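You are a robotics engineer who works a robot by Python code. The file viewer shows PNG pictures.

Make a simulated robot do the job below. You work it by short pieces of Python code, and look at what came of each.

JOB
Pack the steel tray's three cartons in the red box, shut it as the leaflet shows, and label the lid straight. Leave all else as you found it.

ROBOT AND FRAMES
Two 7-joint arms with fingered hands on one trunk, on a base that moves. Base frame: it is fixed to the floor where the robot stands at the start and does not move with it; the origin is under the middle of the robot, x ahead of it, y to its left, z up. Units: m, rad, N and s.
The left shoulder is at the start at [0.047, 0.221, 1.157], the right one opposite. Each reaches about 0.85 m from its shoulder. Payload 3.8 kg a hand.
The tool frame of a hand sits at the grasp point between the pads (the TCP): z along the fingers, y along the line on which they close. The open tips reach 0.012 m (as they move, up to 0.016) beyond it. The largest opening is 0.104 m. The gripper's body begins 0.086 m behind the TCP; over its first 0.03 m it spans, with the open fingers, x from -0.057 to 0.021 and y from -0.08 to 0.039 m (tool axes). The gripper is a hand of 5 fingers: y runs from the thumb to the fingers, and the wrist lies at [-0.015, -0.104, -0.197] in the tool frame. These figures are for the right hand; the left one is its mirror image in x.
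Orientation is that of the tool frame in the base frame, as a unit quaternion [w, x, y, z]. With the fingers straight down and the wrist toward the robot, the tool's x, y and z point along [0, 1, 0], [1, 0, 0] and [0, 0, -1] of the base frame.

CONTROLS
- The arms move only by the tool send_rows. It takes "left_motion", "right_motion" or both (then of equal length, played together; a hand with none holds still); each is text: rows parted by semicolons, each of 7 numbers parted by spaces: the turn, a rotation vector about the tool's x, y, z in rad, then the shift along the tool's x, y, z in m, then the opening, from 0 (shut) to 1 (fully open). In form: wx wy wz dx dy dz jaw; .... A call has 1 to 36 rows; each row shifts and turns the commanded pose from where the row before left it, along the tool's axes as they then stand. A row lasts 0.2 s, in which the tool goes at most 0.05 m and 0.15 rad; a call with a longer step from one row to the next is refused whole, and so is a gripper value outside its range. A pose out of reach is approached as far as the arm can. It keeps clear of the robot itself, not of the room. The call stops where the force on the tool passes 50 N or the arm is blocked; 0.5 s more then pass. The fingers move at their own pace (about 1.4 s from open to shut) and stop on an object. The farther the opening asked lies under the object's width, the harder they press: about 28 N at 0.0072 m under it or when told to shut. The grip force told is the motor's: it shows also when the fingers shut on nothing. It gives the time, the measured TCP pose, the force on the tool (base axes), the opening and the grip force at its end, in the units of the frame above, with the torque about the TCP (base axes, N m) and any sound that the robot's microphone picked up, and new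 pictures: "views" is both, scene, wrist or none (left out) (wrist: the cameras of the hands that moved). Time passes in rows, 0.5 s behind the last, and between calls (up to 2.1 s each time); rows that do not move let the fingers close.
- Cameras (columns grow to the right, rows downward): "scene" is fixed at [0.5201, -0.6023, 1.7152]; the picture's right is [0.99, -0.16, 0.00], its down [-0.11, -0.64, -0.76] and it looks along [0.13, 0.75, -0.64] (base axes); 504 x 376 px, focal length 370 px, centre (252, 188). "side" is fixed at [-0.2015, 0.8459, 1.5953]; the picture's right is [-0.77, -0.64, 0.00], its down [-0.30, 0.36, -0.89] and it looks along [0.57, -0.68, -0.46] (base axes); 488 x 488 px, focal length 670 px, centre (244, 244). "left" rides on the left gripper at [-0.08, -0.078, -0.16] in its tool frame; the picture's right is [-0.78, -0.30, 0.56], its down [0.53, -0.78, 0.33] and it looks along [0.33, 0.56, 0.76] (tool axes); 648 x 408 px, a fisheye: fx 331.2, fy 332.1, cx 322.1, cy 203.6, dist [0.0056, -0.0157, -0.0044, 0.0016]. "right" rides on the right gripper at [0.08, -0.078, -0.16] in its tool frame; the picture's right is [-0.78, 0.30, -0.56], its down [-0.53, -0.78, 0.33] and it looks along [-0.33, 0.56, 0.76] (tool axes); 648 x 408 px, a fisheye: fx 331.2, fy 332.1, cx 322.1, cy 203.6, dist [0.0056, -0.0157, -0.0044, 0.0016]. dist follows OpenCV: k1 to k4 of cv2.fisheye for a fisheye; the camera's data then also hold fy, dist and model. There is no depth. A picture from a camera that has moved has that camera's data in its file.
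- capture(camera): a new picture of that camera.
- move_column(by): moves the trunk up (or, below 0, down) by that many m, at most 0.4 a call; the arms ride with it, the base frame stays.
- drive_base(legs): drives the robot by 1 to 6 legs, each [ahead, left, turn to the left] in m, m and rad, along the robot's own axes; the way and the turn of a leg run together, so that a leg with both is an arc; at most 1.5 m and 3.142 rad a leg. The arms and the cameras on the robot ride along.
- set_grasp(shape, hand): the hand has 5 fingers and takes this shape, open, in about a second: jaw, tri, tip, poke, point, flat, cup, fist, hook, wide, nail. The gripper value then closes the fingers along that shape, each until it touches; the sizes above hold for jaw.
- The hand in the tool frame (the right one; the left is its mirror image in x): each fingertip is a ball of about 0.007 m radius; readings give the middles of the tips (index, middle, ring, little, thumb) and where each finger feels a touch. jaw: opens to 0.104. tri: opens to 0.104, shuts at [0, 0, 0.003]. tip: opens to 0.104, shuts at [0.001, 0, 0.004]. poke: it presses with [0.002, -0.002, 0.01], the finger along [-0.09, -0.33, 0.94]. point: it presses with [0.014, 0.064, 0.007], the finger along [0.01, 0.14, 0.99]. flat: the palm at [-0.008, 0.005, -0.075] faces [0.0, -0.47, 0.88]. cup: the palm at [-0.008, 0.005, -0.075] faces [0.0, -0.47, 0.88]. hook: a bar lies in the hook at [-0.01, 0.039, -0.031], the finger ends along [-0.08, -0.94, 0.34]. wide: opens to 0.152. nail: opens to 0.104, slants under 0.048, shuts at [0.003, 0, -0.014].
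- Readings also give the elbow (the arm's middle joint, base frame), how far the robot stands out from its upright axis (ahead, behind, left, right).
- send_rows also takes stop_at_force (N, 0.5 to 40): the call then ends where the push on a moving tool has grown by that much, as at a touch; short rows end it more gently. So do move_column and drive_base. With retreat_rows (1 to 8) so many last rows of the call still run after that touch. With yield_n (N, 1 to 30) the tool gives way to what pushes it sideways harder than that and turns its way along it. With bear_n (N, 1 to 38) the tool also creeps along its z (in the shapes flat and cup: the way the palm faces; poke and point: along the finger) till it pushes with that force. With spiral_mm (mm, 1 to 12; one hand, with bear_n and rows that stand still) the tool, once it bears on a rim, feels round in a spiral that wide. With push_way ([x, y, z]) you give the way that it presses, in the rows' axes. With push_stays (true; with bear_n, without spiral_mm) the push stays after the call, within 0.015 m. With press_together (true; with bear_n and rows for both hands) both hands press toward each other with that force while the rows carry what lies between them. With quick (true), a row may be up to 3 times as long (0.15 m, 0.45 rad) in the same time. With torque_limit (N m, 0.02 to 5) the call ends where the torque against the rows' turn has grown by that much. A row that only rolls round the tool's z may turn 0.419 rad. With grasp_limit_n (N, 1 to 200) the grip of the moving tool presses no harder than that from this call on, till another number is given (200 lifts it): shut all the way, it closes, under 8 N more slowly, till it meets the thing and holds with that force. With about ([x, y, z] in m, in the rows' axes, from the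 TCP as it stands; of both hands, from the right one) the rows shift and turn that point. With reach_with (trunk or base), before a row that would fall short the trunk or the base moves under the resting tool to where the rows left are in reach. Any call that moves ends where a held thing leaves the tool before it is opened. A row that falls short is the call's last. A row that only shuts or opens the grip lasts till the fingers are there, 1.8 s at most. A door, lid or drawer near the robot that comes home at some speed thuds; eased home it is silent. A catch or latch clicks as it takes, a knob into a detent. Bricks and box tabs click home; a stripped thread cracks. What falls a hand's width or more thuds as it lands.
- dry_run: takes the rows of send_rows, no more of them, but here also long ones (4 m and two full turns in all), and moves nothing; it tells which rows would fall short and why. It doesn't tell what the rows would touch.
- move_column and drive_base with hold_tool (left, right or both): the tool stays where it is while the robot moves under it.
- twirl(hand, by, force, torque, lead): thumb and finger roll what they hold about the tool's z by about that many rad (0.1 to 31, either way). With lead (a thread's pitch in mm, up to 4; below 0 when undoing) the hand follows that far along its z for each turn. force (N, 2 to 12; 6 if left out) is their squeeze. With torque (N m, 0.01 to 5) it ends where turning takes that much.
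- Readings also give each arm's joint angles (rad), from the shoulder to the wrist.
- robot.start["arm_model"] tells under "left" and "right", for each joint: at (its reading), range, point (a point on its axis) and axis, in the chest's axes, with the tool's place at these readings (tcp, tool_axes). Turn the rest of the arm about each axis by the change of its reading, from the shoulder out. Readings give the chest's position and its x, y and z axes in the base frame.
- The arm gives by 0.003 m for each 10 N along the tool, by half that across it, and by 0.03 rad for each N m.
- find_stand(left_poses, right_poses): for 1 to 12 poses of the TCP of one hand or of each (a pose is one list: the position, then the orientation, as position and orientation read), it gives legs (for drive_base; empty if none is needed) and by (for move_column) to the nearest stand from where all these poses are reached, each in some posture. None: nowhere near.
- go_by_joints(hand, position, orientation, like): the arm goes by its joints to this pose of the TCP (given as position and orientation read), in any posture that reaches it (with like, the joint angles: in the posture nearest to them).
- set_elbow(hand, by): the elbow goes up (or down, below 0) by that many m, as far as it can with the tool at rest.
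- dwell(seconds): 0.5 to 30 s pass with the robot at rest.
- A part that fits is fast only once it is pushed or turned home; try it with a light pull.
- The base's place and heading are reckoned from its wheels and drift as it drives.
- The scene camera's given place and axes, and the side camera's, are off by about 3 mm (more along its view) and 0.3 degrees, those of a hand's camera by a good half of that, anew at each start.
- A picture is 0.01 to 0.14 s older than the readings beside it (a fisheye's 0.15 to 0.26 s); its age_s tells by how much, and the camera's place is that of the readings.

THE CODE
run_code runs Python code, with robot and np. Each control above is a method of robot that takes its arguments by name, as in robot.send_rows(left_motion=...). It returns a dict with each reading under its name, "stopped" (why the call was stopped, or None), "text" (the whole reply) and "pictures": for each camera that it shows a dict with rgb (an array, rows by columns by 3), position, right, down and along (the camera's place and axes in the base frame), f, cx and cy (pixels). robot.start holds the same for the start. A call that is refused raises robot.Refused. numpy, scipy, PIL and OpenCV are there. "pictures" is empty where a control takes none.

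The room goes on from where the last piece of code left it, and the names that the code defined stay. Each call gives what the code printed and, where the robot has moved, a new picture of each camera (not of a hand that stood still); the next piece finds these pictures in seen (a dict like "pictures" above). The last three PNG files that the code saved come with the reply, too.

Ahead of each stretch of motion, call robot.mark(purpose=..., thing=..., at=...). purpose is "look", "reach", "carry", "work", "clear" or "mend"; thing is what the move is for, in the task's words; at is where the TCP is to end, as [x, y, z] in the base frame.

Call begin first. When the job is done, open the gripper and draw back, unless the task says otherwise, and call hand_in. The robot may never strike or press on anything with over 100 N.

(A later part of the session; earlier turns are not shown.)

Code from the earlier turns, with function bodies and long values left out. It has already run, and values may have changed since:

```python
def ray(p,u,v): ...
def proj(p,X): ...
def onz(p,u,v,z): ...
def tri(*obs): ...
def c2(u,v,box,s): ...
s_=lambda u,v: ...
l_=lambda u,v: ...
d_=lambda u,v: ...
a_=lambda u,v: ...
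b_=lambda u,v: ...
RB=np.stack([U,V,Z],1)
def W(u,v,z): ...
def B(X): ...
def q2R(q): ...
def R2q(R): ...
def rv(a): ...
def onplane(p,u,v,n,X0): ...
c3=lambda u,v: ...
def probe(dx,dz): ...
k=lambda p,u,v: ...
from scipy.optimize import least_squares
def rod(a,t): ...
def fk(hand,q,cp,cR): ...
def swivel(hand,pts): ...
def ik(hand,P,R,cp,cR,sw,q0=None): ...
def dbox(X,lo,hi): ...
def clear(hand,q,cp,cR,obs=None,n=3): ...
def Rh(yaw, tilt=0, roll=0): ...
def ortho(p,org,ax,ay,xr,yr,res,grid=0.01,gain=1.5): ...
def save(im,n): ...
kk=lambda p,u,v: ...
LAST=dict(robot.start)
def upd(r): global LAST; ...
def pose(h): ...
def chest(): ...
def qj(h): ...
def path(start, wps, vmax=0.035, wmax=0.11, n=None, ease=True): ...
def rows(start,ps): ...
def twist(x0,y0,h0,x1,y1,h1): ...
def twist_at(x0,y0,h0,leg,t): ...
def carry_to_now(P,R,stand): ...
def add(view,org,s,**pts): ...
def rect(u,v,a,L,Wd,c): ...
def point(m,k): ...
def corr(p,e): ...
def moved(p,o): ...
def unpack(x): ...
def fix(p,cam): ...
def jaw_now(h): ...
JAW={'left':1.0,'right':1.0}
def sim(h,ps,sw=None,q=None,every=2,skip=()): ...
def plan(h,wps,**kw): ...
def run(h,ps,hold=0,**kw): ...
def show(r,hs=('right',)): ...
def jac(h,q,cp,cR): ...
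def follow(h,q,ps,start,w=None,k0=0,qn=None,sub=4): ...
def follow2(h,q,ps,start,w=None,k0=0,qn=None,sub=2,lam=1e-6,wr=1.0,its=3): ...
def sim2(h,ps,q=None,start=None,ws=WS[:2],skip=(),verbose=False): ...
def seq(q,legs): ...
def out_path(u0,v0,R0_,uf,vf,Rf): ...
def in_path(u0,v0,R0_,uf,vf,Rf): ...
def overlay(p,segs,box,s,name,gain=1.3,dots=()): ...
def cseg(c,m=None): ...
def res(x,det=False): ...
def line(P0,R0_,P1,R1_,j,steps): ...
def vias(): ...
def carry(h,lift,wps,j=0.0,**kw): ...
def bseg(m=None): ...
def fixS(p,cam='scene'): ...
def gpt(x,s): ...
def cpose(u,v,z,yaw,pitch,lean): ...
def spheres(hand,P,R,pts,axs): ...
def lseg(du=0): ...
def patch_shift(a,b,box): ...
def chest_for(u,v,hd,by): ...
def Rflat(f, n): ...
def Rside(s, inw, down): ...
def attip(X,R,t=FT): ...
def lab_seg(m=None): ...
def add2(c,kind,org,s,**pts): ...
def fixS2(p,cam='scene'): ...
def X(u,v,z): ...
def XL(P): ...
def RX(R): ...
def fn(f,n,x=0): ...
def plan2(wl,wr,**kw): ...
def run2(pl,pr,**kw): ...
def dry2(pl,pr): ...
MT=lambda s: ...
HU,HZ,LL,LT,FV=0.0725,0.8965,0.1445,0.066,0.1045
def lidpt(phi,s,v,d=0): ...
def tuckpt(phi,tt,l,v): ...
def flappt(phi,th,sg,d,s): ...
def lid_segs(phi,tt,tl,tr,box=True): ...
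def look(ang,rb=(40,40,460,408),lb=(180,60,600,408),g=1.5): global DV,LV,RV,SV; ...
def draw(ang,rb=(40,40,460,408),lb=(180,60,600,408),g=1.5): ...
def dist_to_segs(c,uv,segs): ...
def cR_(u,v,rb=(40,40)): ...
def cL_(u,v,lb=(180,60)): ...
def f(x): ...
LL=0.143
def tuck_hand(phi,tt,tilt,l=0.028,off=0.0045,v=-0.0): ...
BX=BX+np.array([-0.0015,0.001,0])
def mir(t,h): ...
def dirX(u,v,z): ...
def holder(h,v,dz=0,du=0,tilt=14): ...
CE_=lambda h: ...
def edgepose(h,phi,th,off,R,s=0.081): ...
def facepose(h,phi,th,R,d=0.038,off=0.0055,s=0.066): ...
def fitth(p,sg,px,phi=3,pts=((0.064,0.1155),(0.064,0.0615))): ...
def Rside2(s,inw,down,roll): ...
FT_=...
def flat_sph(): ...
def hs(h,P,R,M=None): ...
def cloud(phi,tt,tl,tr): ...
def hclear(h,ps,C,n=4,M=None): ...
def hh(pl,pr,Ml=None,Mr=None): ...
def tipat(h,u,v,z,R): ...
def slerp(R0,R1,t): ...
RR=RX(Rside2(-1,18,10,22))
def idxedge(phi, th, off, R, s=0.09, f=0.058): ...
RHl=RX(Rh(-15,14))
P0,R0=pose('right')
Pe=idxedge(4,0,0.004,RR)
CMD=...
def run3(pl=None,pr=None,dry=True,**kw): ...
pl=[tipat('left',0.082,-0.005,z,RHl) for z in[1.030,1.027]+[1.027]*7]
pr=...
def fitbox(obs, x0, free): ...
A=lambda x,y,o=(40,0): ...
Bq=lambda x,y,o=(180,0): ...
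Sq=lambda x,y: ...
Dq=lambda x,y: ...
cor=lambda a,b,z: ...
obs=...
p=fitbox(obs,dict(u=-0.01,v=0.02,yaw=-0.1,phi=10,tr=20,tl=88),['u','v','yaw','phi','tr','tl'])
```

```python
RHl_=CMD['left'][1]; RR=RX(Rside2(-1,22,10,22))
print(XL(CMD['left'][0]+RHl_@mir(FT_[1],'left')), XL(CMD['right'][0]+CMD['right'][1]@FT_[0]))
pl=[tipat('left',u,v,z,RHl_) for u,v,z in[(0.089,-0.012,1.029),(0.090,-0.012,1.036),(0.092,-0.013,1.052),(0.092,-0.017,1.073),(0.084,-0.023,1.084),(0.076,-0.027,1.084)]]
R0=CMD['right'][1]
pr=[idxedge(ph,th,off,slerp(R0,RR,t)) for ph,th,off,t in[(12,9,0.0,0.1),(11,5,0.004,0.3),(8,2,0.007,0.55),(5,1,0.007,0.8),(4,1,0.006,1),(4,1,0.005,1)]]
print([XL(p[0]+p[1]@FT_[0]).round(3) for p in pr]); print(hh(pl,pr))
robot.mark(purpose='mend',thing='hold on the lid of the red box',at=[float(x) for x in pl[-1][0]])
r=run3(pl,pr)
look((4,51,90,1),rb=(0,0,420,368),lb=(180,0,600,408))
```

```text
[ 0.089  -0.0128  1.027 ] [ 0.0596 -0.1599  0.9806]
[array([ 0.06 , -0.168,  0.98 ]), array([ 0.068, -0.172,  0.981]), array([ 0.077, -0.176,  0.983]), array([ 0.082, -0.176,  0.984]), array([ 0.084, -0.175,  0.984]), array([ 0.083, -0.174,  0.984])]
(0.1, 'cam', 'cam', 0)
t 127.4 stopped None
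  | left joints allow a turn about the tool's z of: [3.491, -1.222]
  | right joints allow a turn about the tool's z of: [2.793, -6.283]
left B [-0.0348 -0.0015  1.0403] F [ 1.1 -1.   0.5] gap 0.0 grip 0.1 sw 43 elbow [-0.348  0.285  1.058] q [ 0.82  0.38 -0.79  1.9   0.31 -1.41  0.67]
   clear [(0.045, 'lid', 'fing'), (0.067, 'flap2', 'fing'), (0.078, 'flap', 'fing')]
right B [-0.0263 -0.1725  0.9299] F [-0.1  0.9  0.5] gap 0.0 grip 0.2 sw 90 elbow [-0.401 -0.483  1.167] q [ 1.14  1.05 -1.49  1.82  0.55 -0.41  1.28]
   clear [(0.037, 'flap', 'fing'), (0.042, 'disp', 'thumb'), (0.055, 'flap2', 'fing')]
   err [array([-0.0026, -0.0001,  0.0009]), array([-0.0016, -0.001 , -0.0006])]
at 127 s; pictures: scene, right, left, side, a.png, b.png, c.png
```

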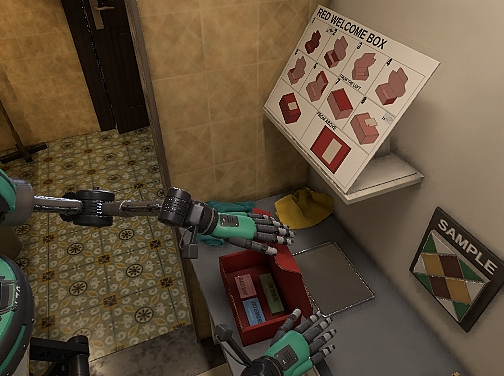

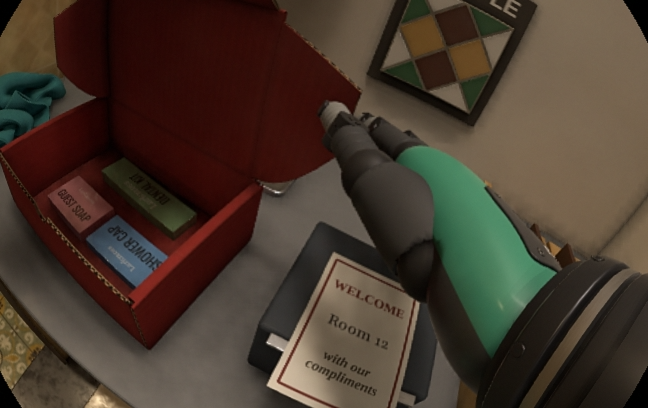

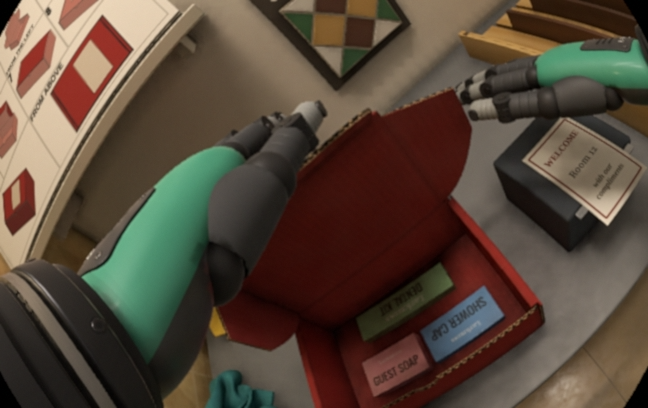

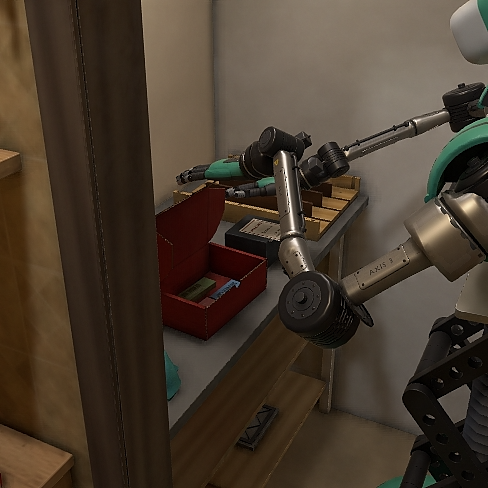

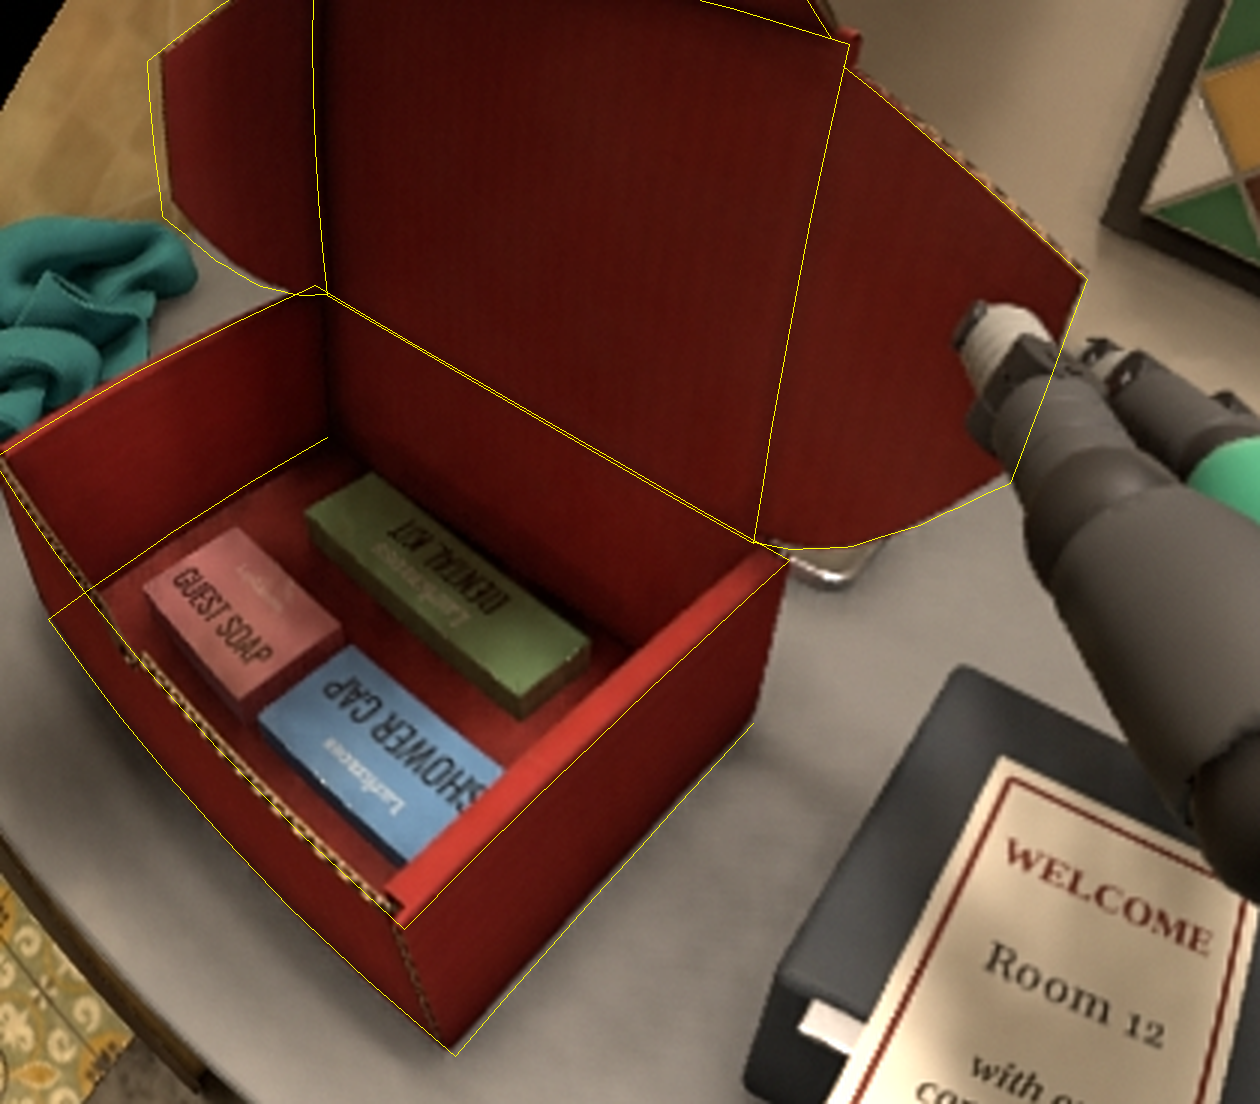

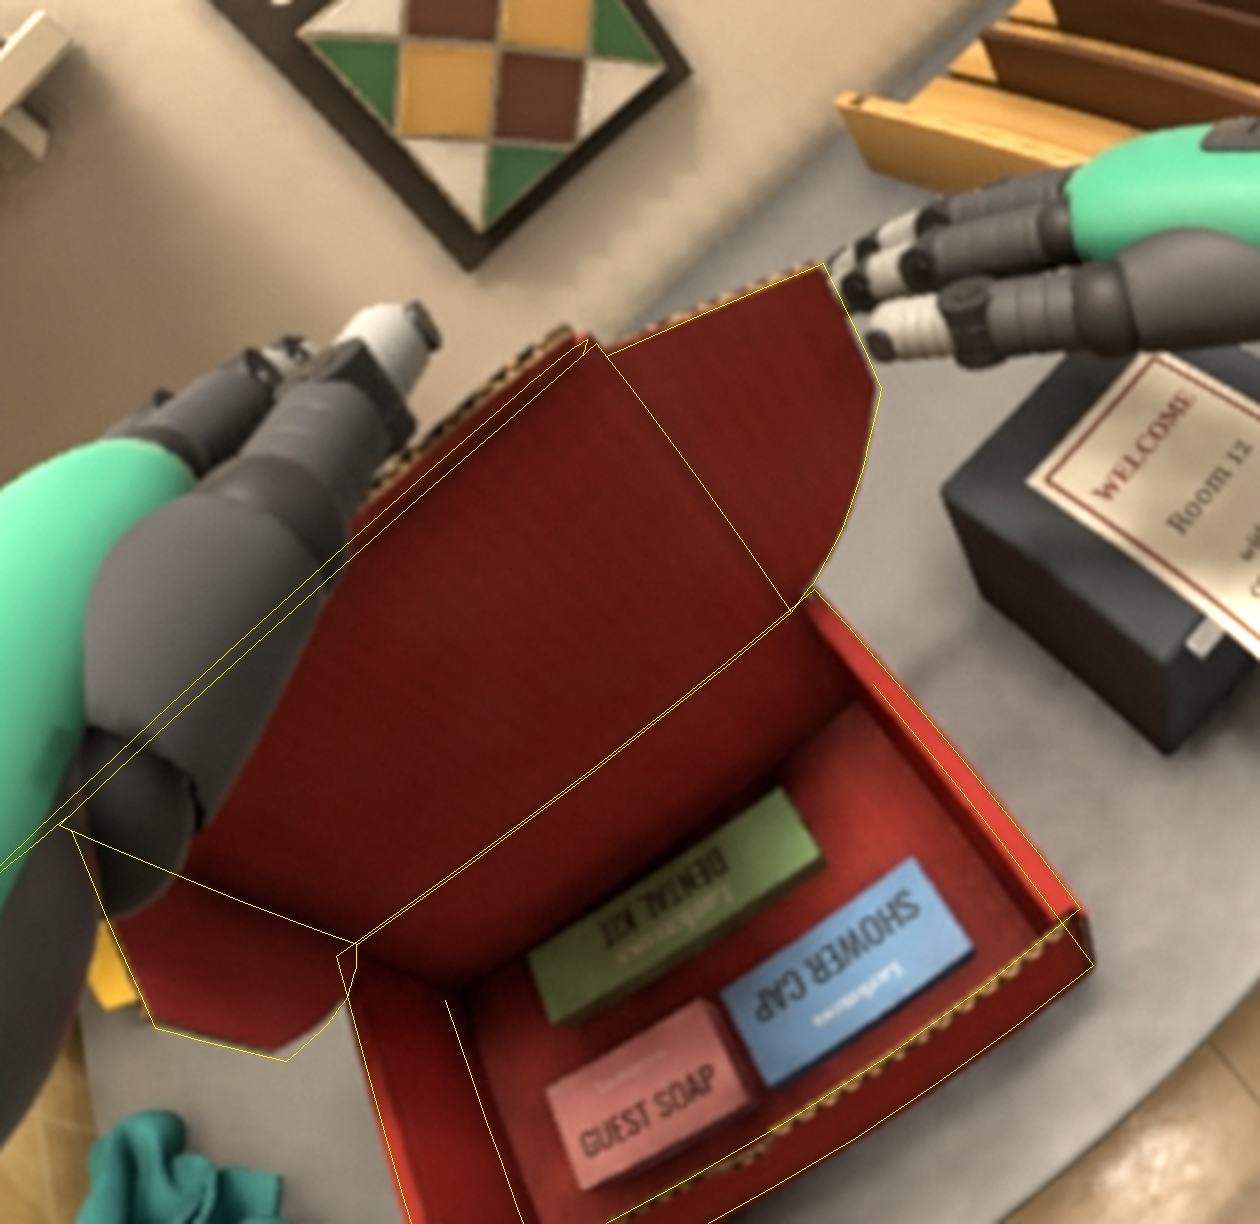

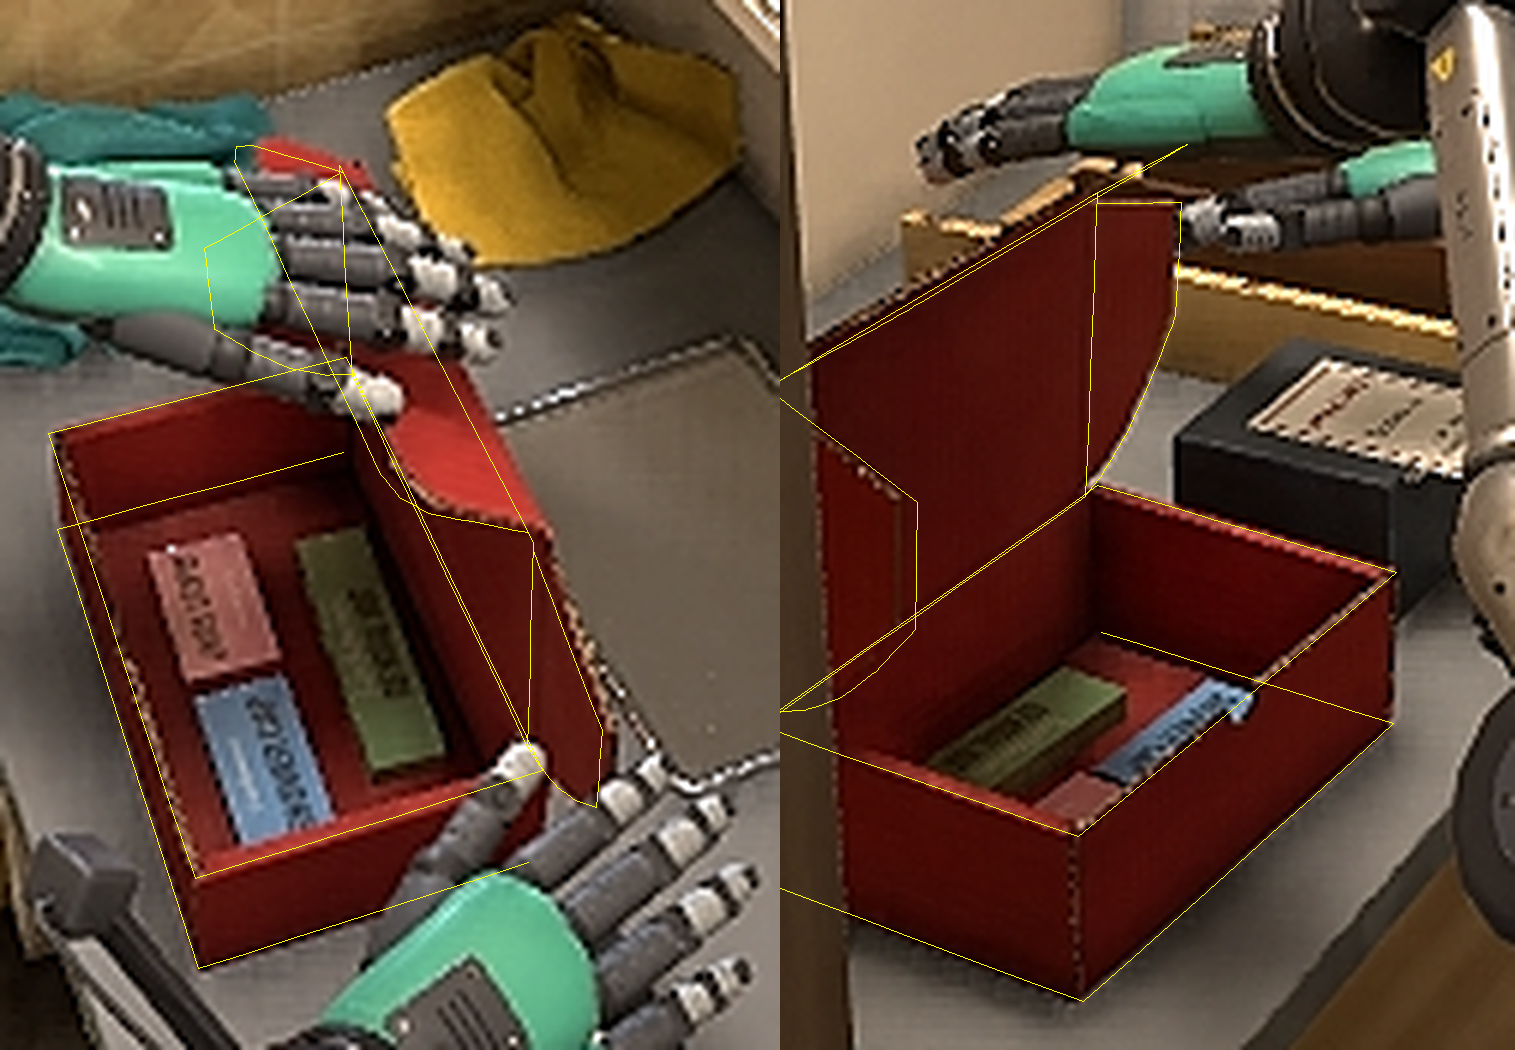

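```python
pl=[tipat('left',u,-0.027,z,RHl_) for u,z in[(0.074,1.076),(0.068,1.064),(0.063,1.051),(0.061,1.040),(0.061,1.033),(0.061,1.030)]]
robot.mark(purpose='mend',thing='hold on the lid of the red box',at=[float(x) for x in pl[-1][0]])
r=run3(pl+[pl[-1]]*0,None)
look((3,88,90,1),rb=(0,0,420,368),lb=(180,0,600,408))
for h in ['left','right']:
    P,R=pose(h); print(h,[XL(P+R@np.array(t)).round(4) for t in LAST[h+'_fingertips']])
```

```text
t 129.1 stopped None
  | left joints allow a turn about the tool's z of: [3.665, -1.396]
left B [-0.049   0.0007  0.9938] F [-1.7  2.   9.6] gap 0.0 grip 0.1 sw 43 elbow [-0.375  0.302  1.039] q [ 0.7   0.43 -0.83  1.94  0.2  -1.3   0.72]
   clear [(0.062, 'flap2', 'fing'), (0.062, 'lid', 'fing'), (0.065, 'flap', 'fing')]
    {'left_touch': [[-0.0125, 0.0969, -0.0217], [0.01, 0.107, -0.018], [0.0319, 0.0978, -0.0212], None, None]}
right B [-0.0266 -0.171   0.9308] F [-0.6  0.5 -1.4] gap 0.0 grip 0.1 sw 90 elbow [-0.404 -0.486  1.163] q [ 1.14  1.06 -1.49  1.82  0.55 -0.41  1.28]
   clear [(0.04, 'flap', 'fing'), (0.042, 'disp', 'thumb'), (0.059, 'flap2', 'fing')]
   err [array([-0.0019,  0.0007,  0.0084]), array([-0.0018,  0.0005,  0.0003])]
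left [array([ 0.0447, -0.0483,  1.0477]), array([ 0.0597, -0.0273,  1.0467]), array([ 0.0521, -0.0039,  1.0466]), array([0.0313, 0.0219, 1.0499]), array([-0.0036, -0.0705,  1.0548])]
right [array([ 0.081 , -0.1733,  0.9835]), array([ 0.0987, -0.1906,  0.9742]), array([ 0.0964, -0.2131,  0.9677]), array([ 0.0798, -0.2407,  0.9635]), array([ 0.0315, -0.1654,  1.0031])]
at 129 s; pictures: scene, left, side, a.png, b.png, c.png
```

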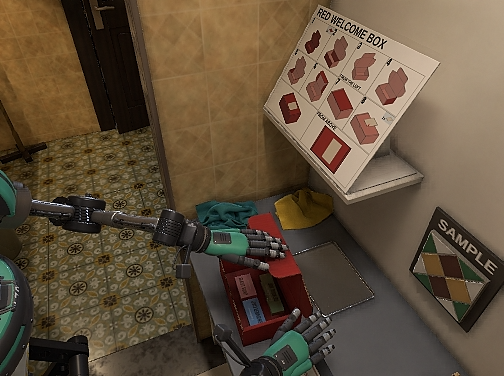

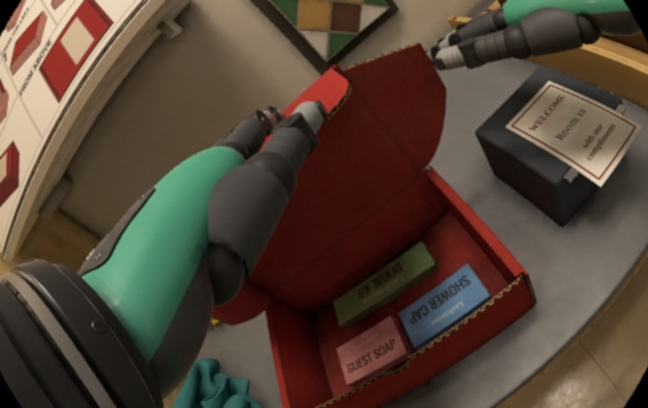

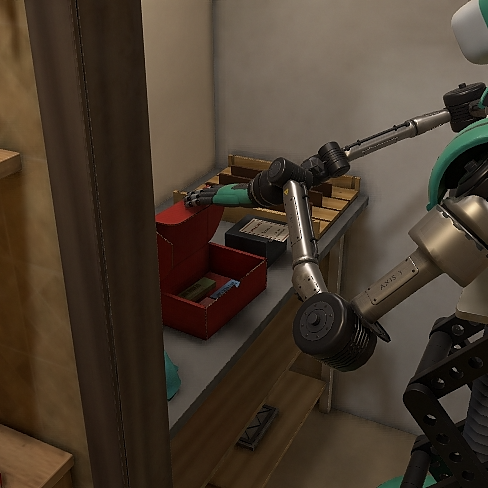

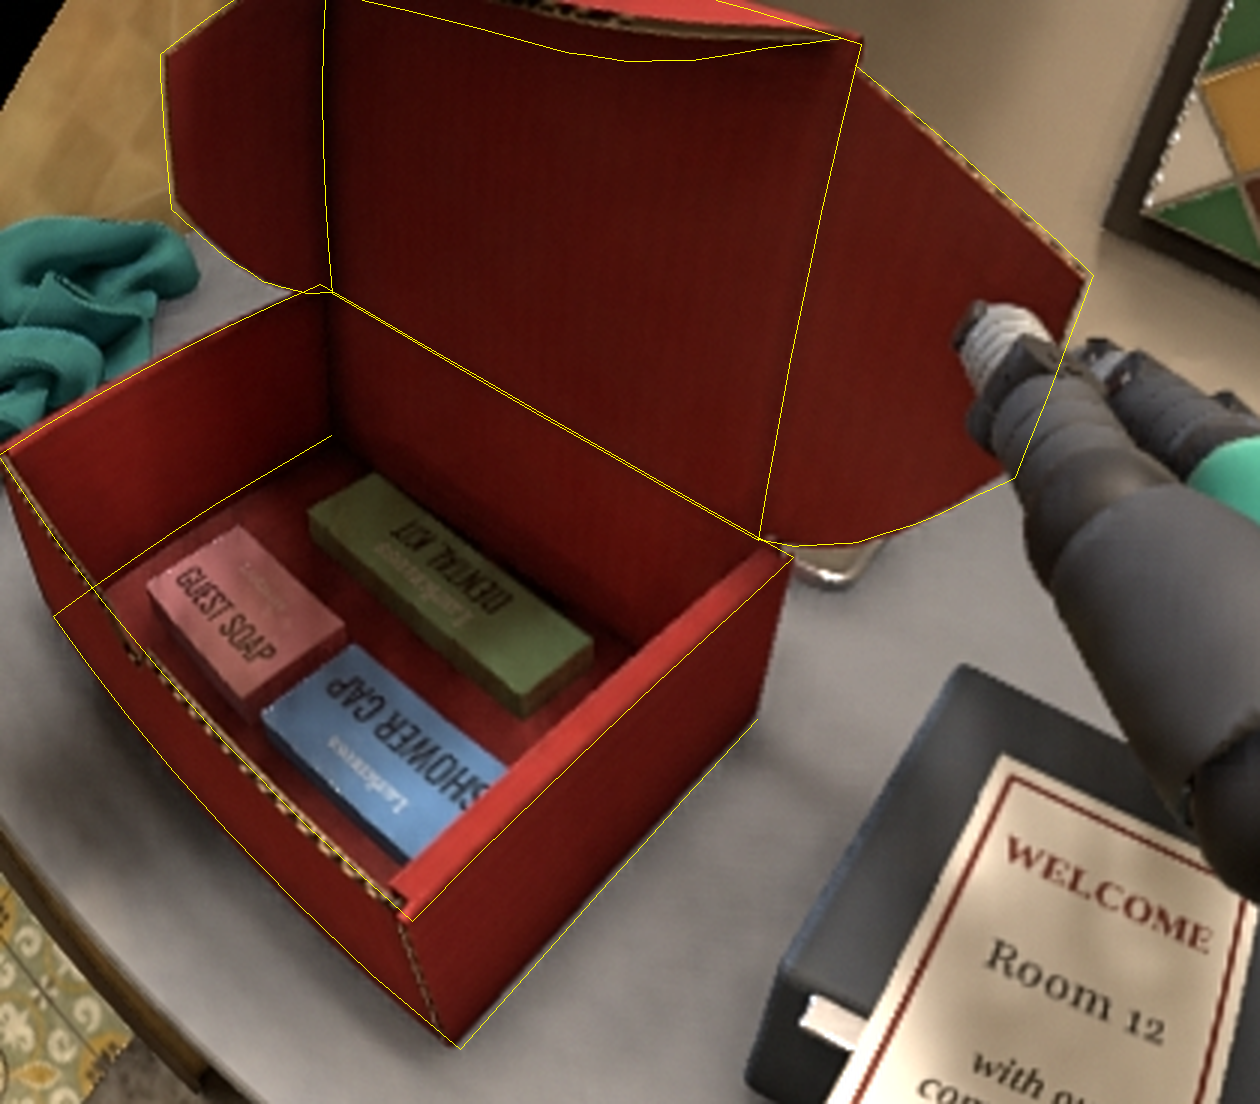

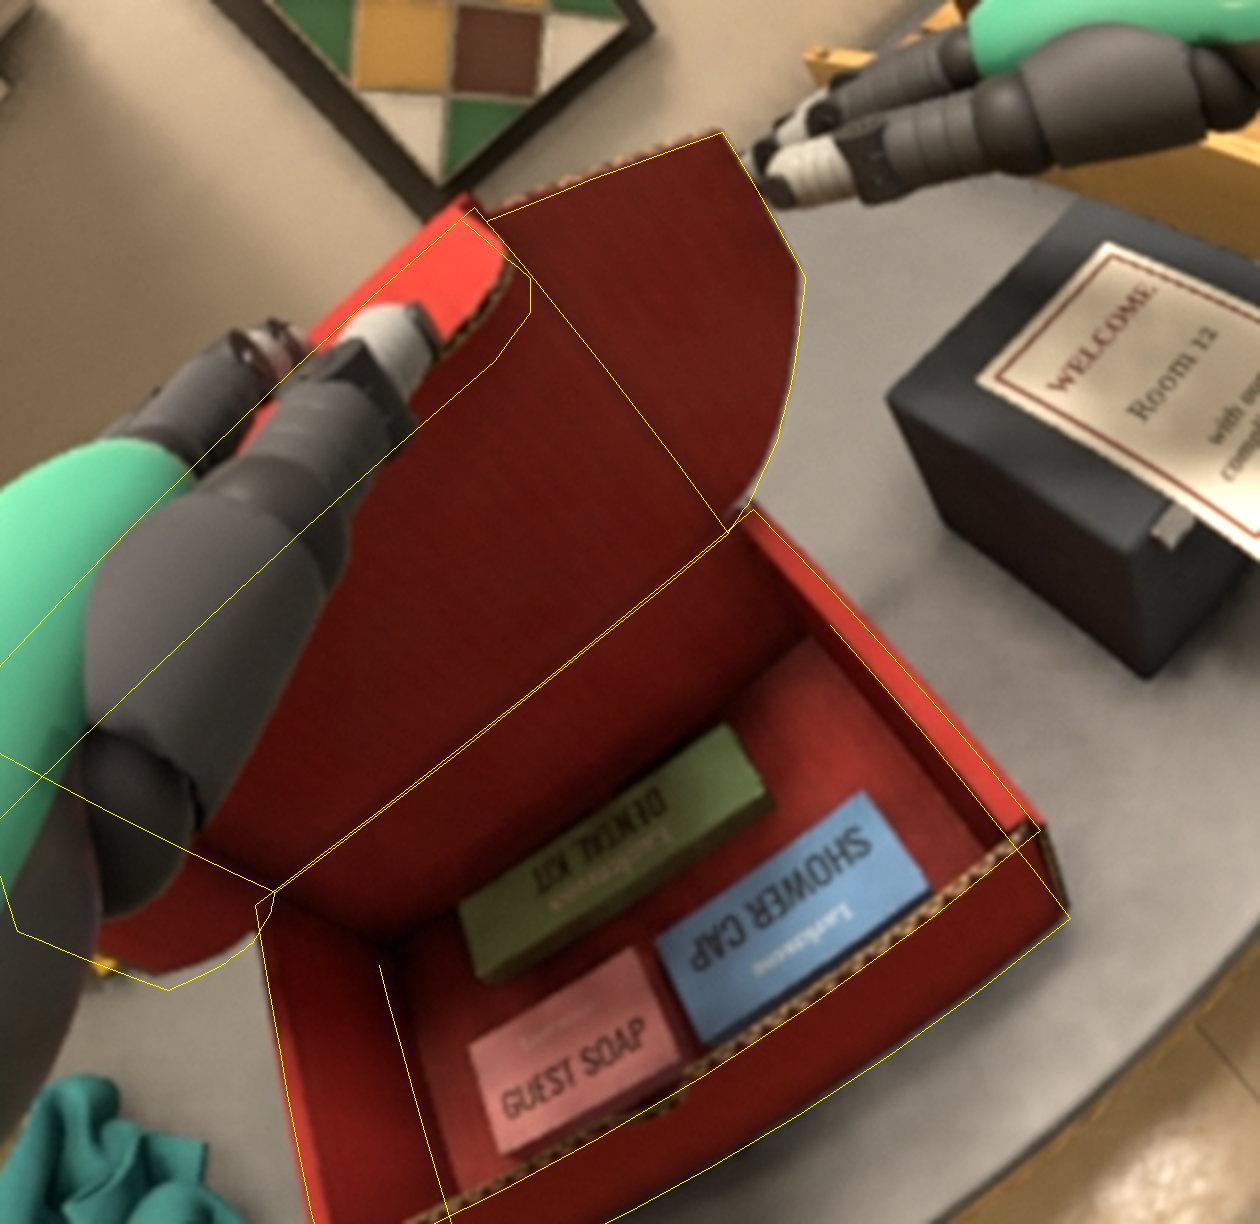

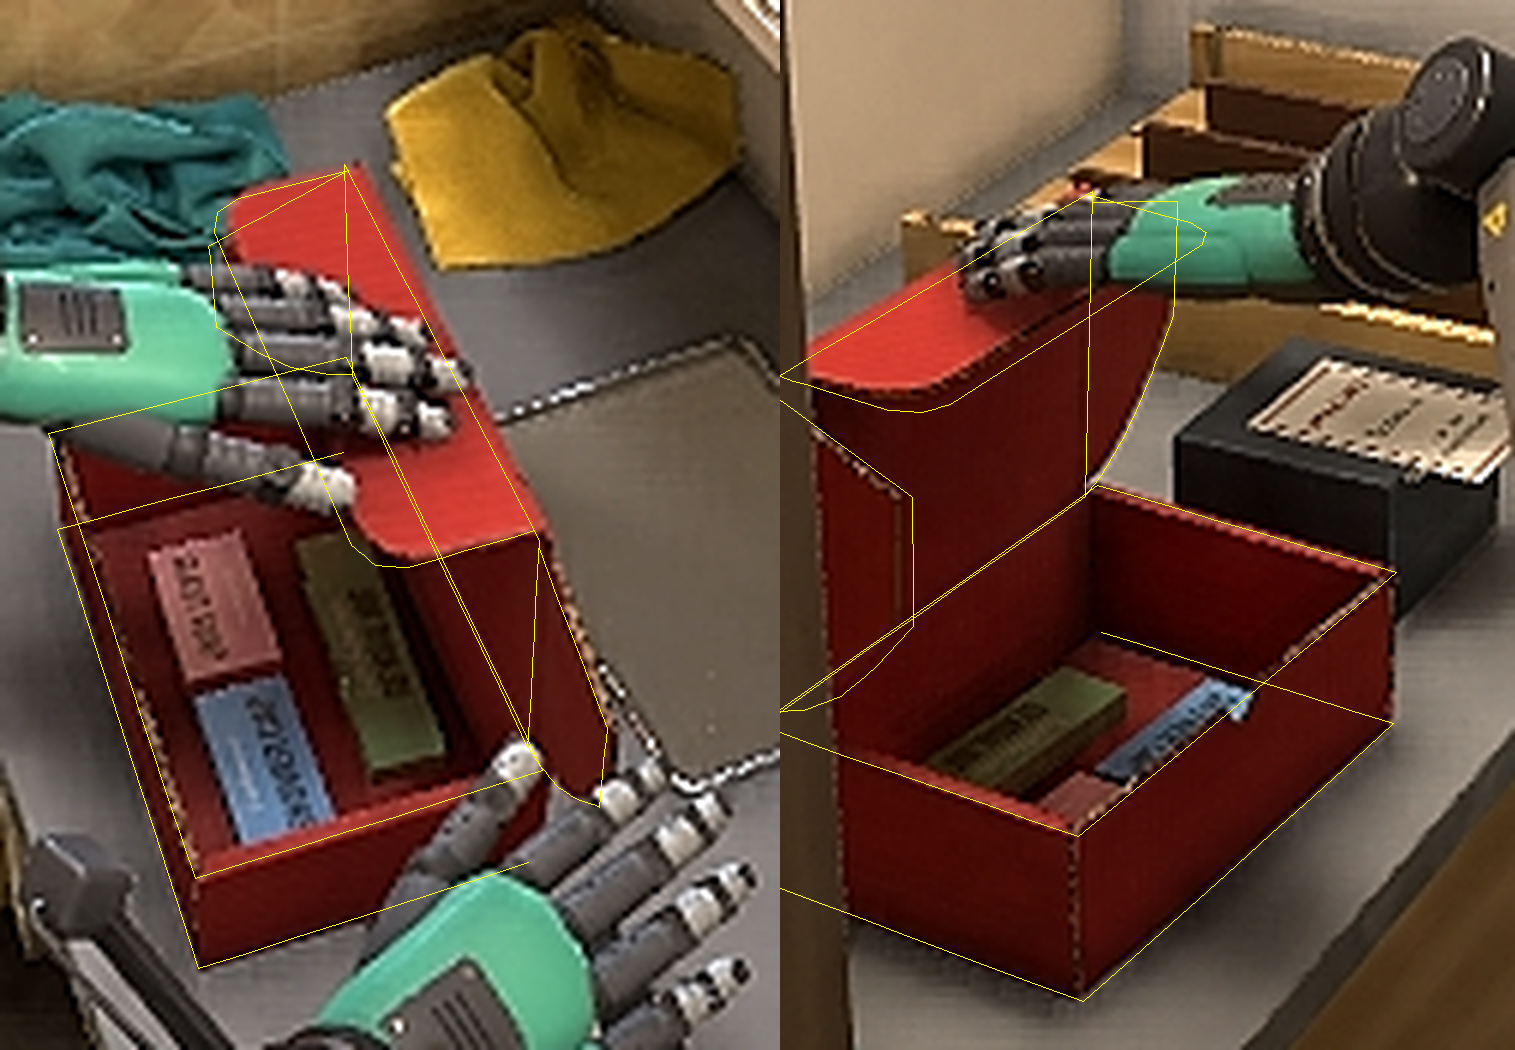

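```python
pl=[tipat('left',0.061,-0.027,z,RHl_) for z in[1.027,1.0255]+[1.0255]*5]
pr=[idxedge(2.5,th,off,RR,f=0.058) for th,off in[(0.5,0.002),(0.5,-0.002),(2,-0.0042),(7,-0.0048),(15,-0.0048),(23,-0.0045),(28,-0.0042)]]
robot.mark(purpose='work',thing='right side flap of the red box',at=[float(x) for x in pr[-1][0]])
r=run3(pl,pr)
look((3,86,90,25),rb=(0,0,420,368),lb=(180,0,600,408))
```

```text
t 131.0 stopped None
  | left joints allow a turn about the tool's z of: [3.665, -1.396]
  | right joints allow a turn about the tool's z of: [2.443, -5.934]
left B [-0.0487 -0.0004  0.9923] F [-2.   1.2 13.8] gap 0.0958 grip 0.2 sw 43 elbow [-0.377  0.303  1.036] q [ 0.68  0.44 -0.83  1.95  0.18 -1.27  0.73]
   clear [(0.063, 'flap2', 'fing'), (0.063, 'lid', 'fing'), (0.066, 'flap', 'fing')]
    {'left_touch': [[-0.0122, 0.0937, -0.0186], [0.0117, 0.1057, -0.0157], [0.0324, 0.0958, -0.0178], None, None]}
right B [-0.0545 -0.1552  0.9303] F [ 1.1 -1.4 -0.7] gap 0.0959 grip 0.0 sw 87 elbow [-0.413 -0.486  1.16 ] q [ 1.05  1.08 -1.42  1.93  0.42 -0.49  1.39]
   clear [(0.043, 'disp', 'thumb'), (0.064, 'flap', 'fing'), (0.069, 'sideR', 'thumb')]
    {'right_touch': [[0.0157, 0.0863, -0.031], None, None, None, None]}
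   err [array([-0.0016, -0.0004,  0.0114]), array([-0.0014, -0.0023,  0.0009])]
at 131 s; pictures: scene, right, left, side, a.png, b.png, c.png
```

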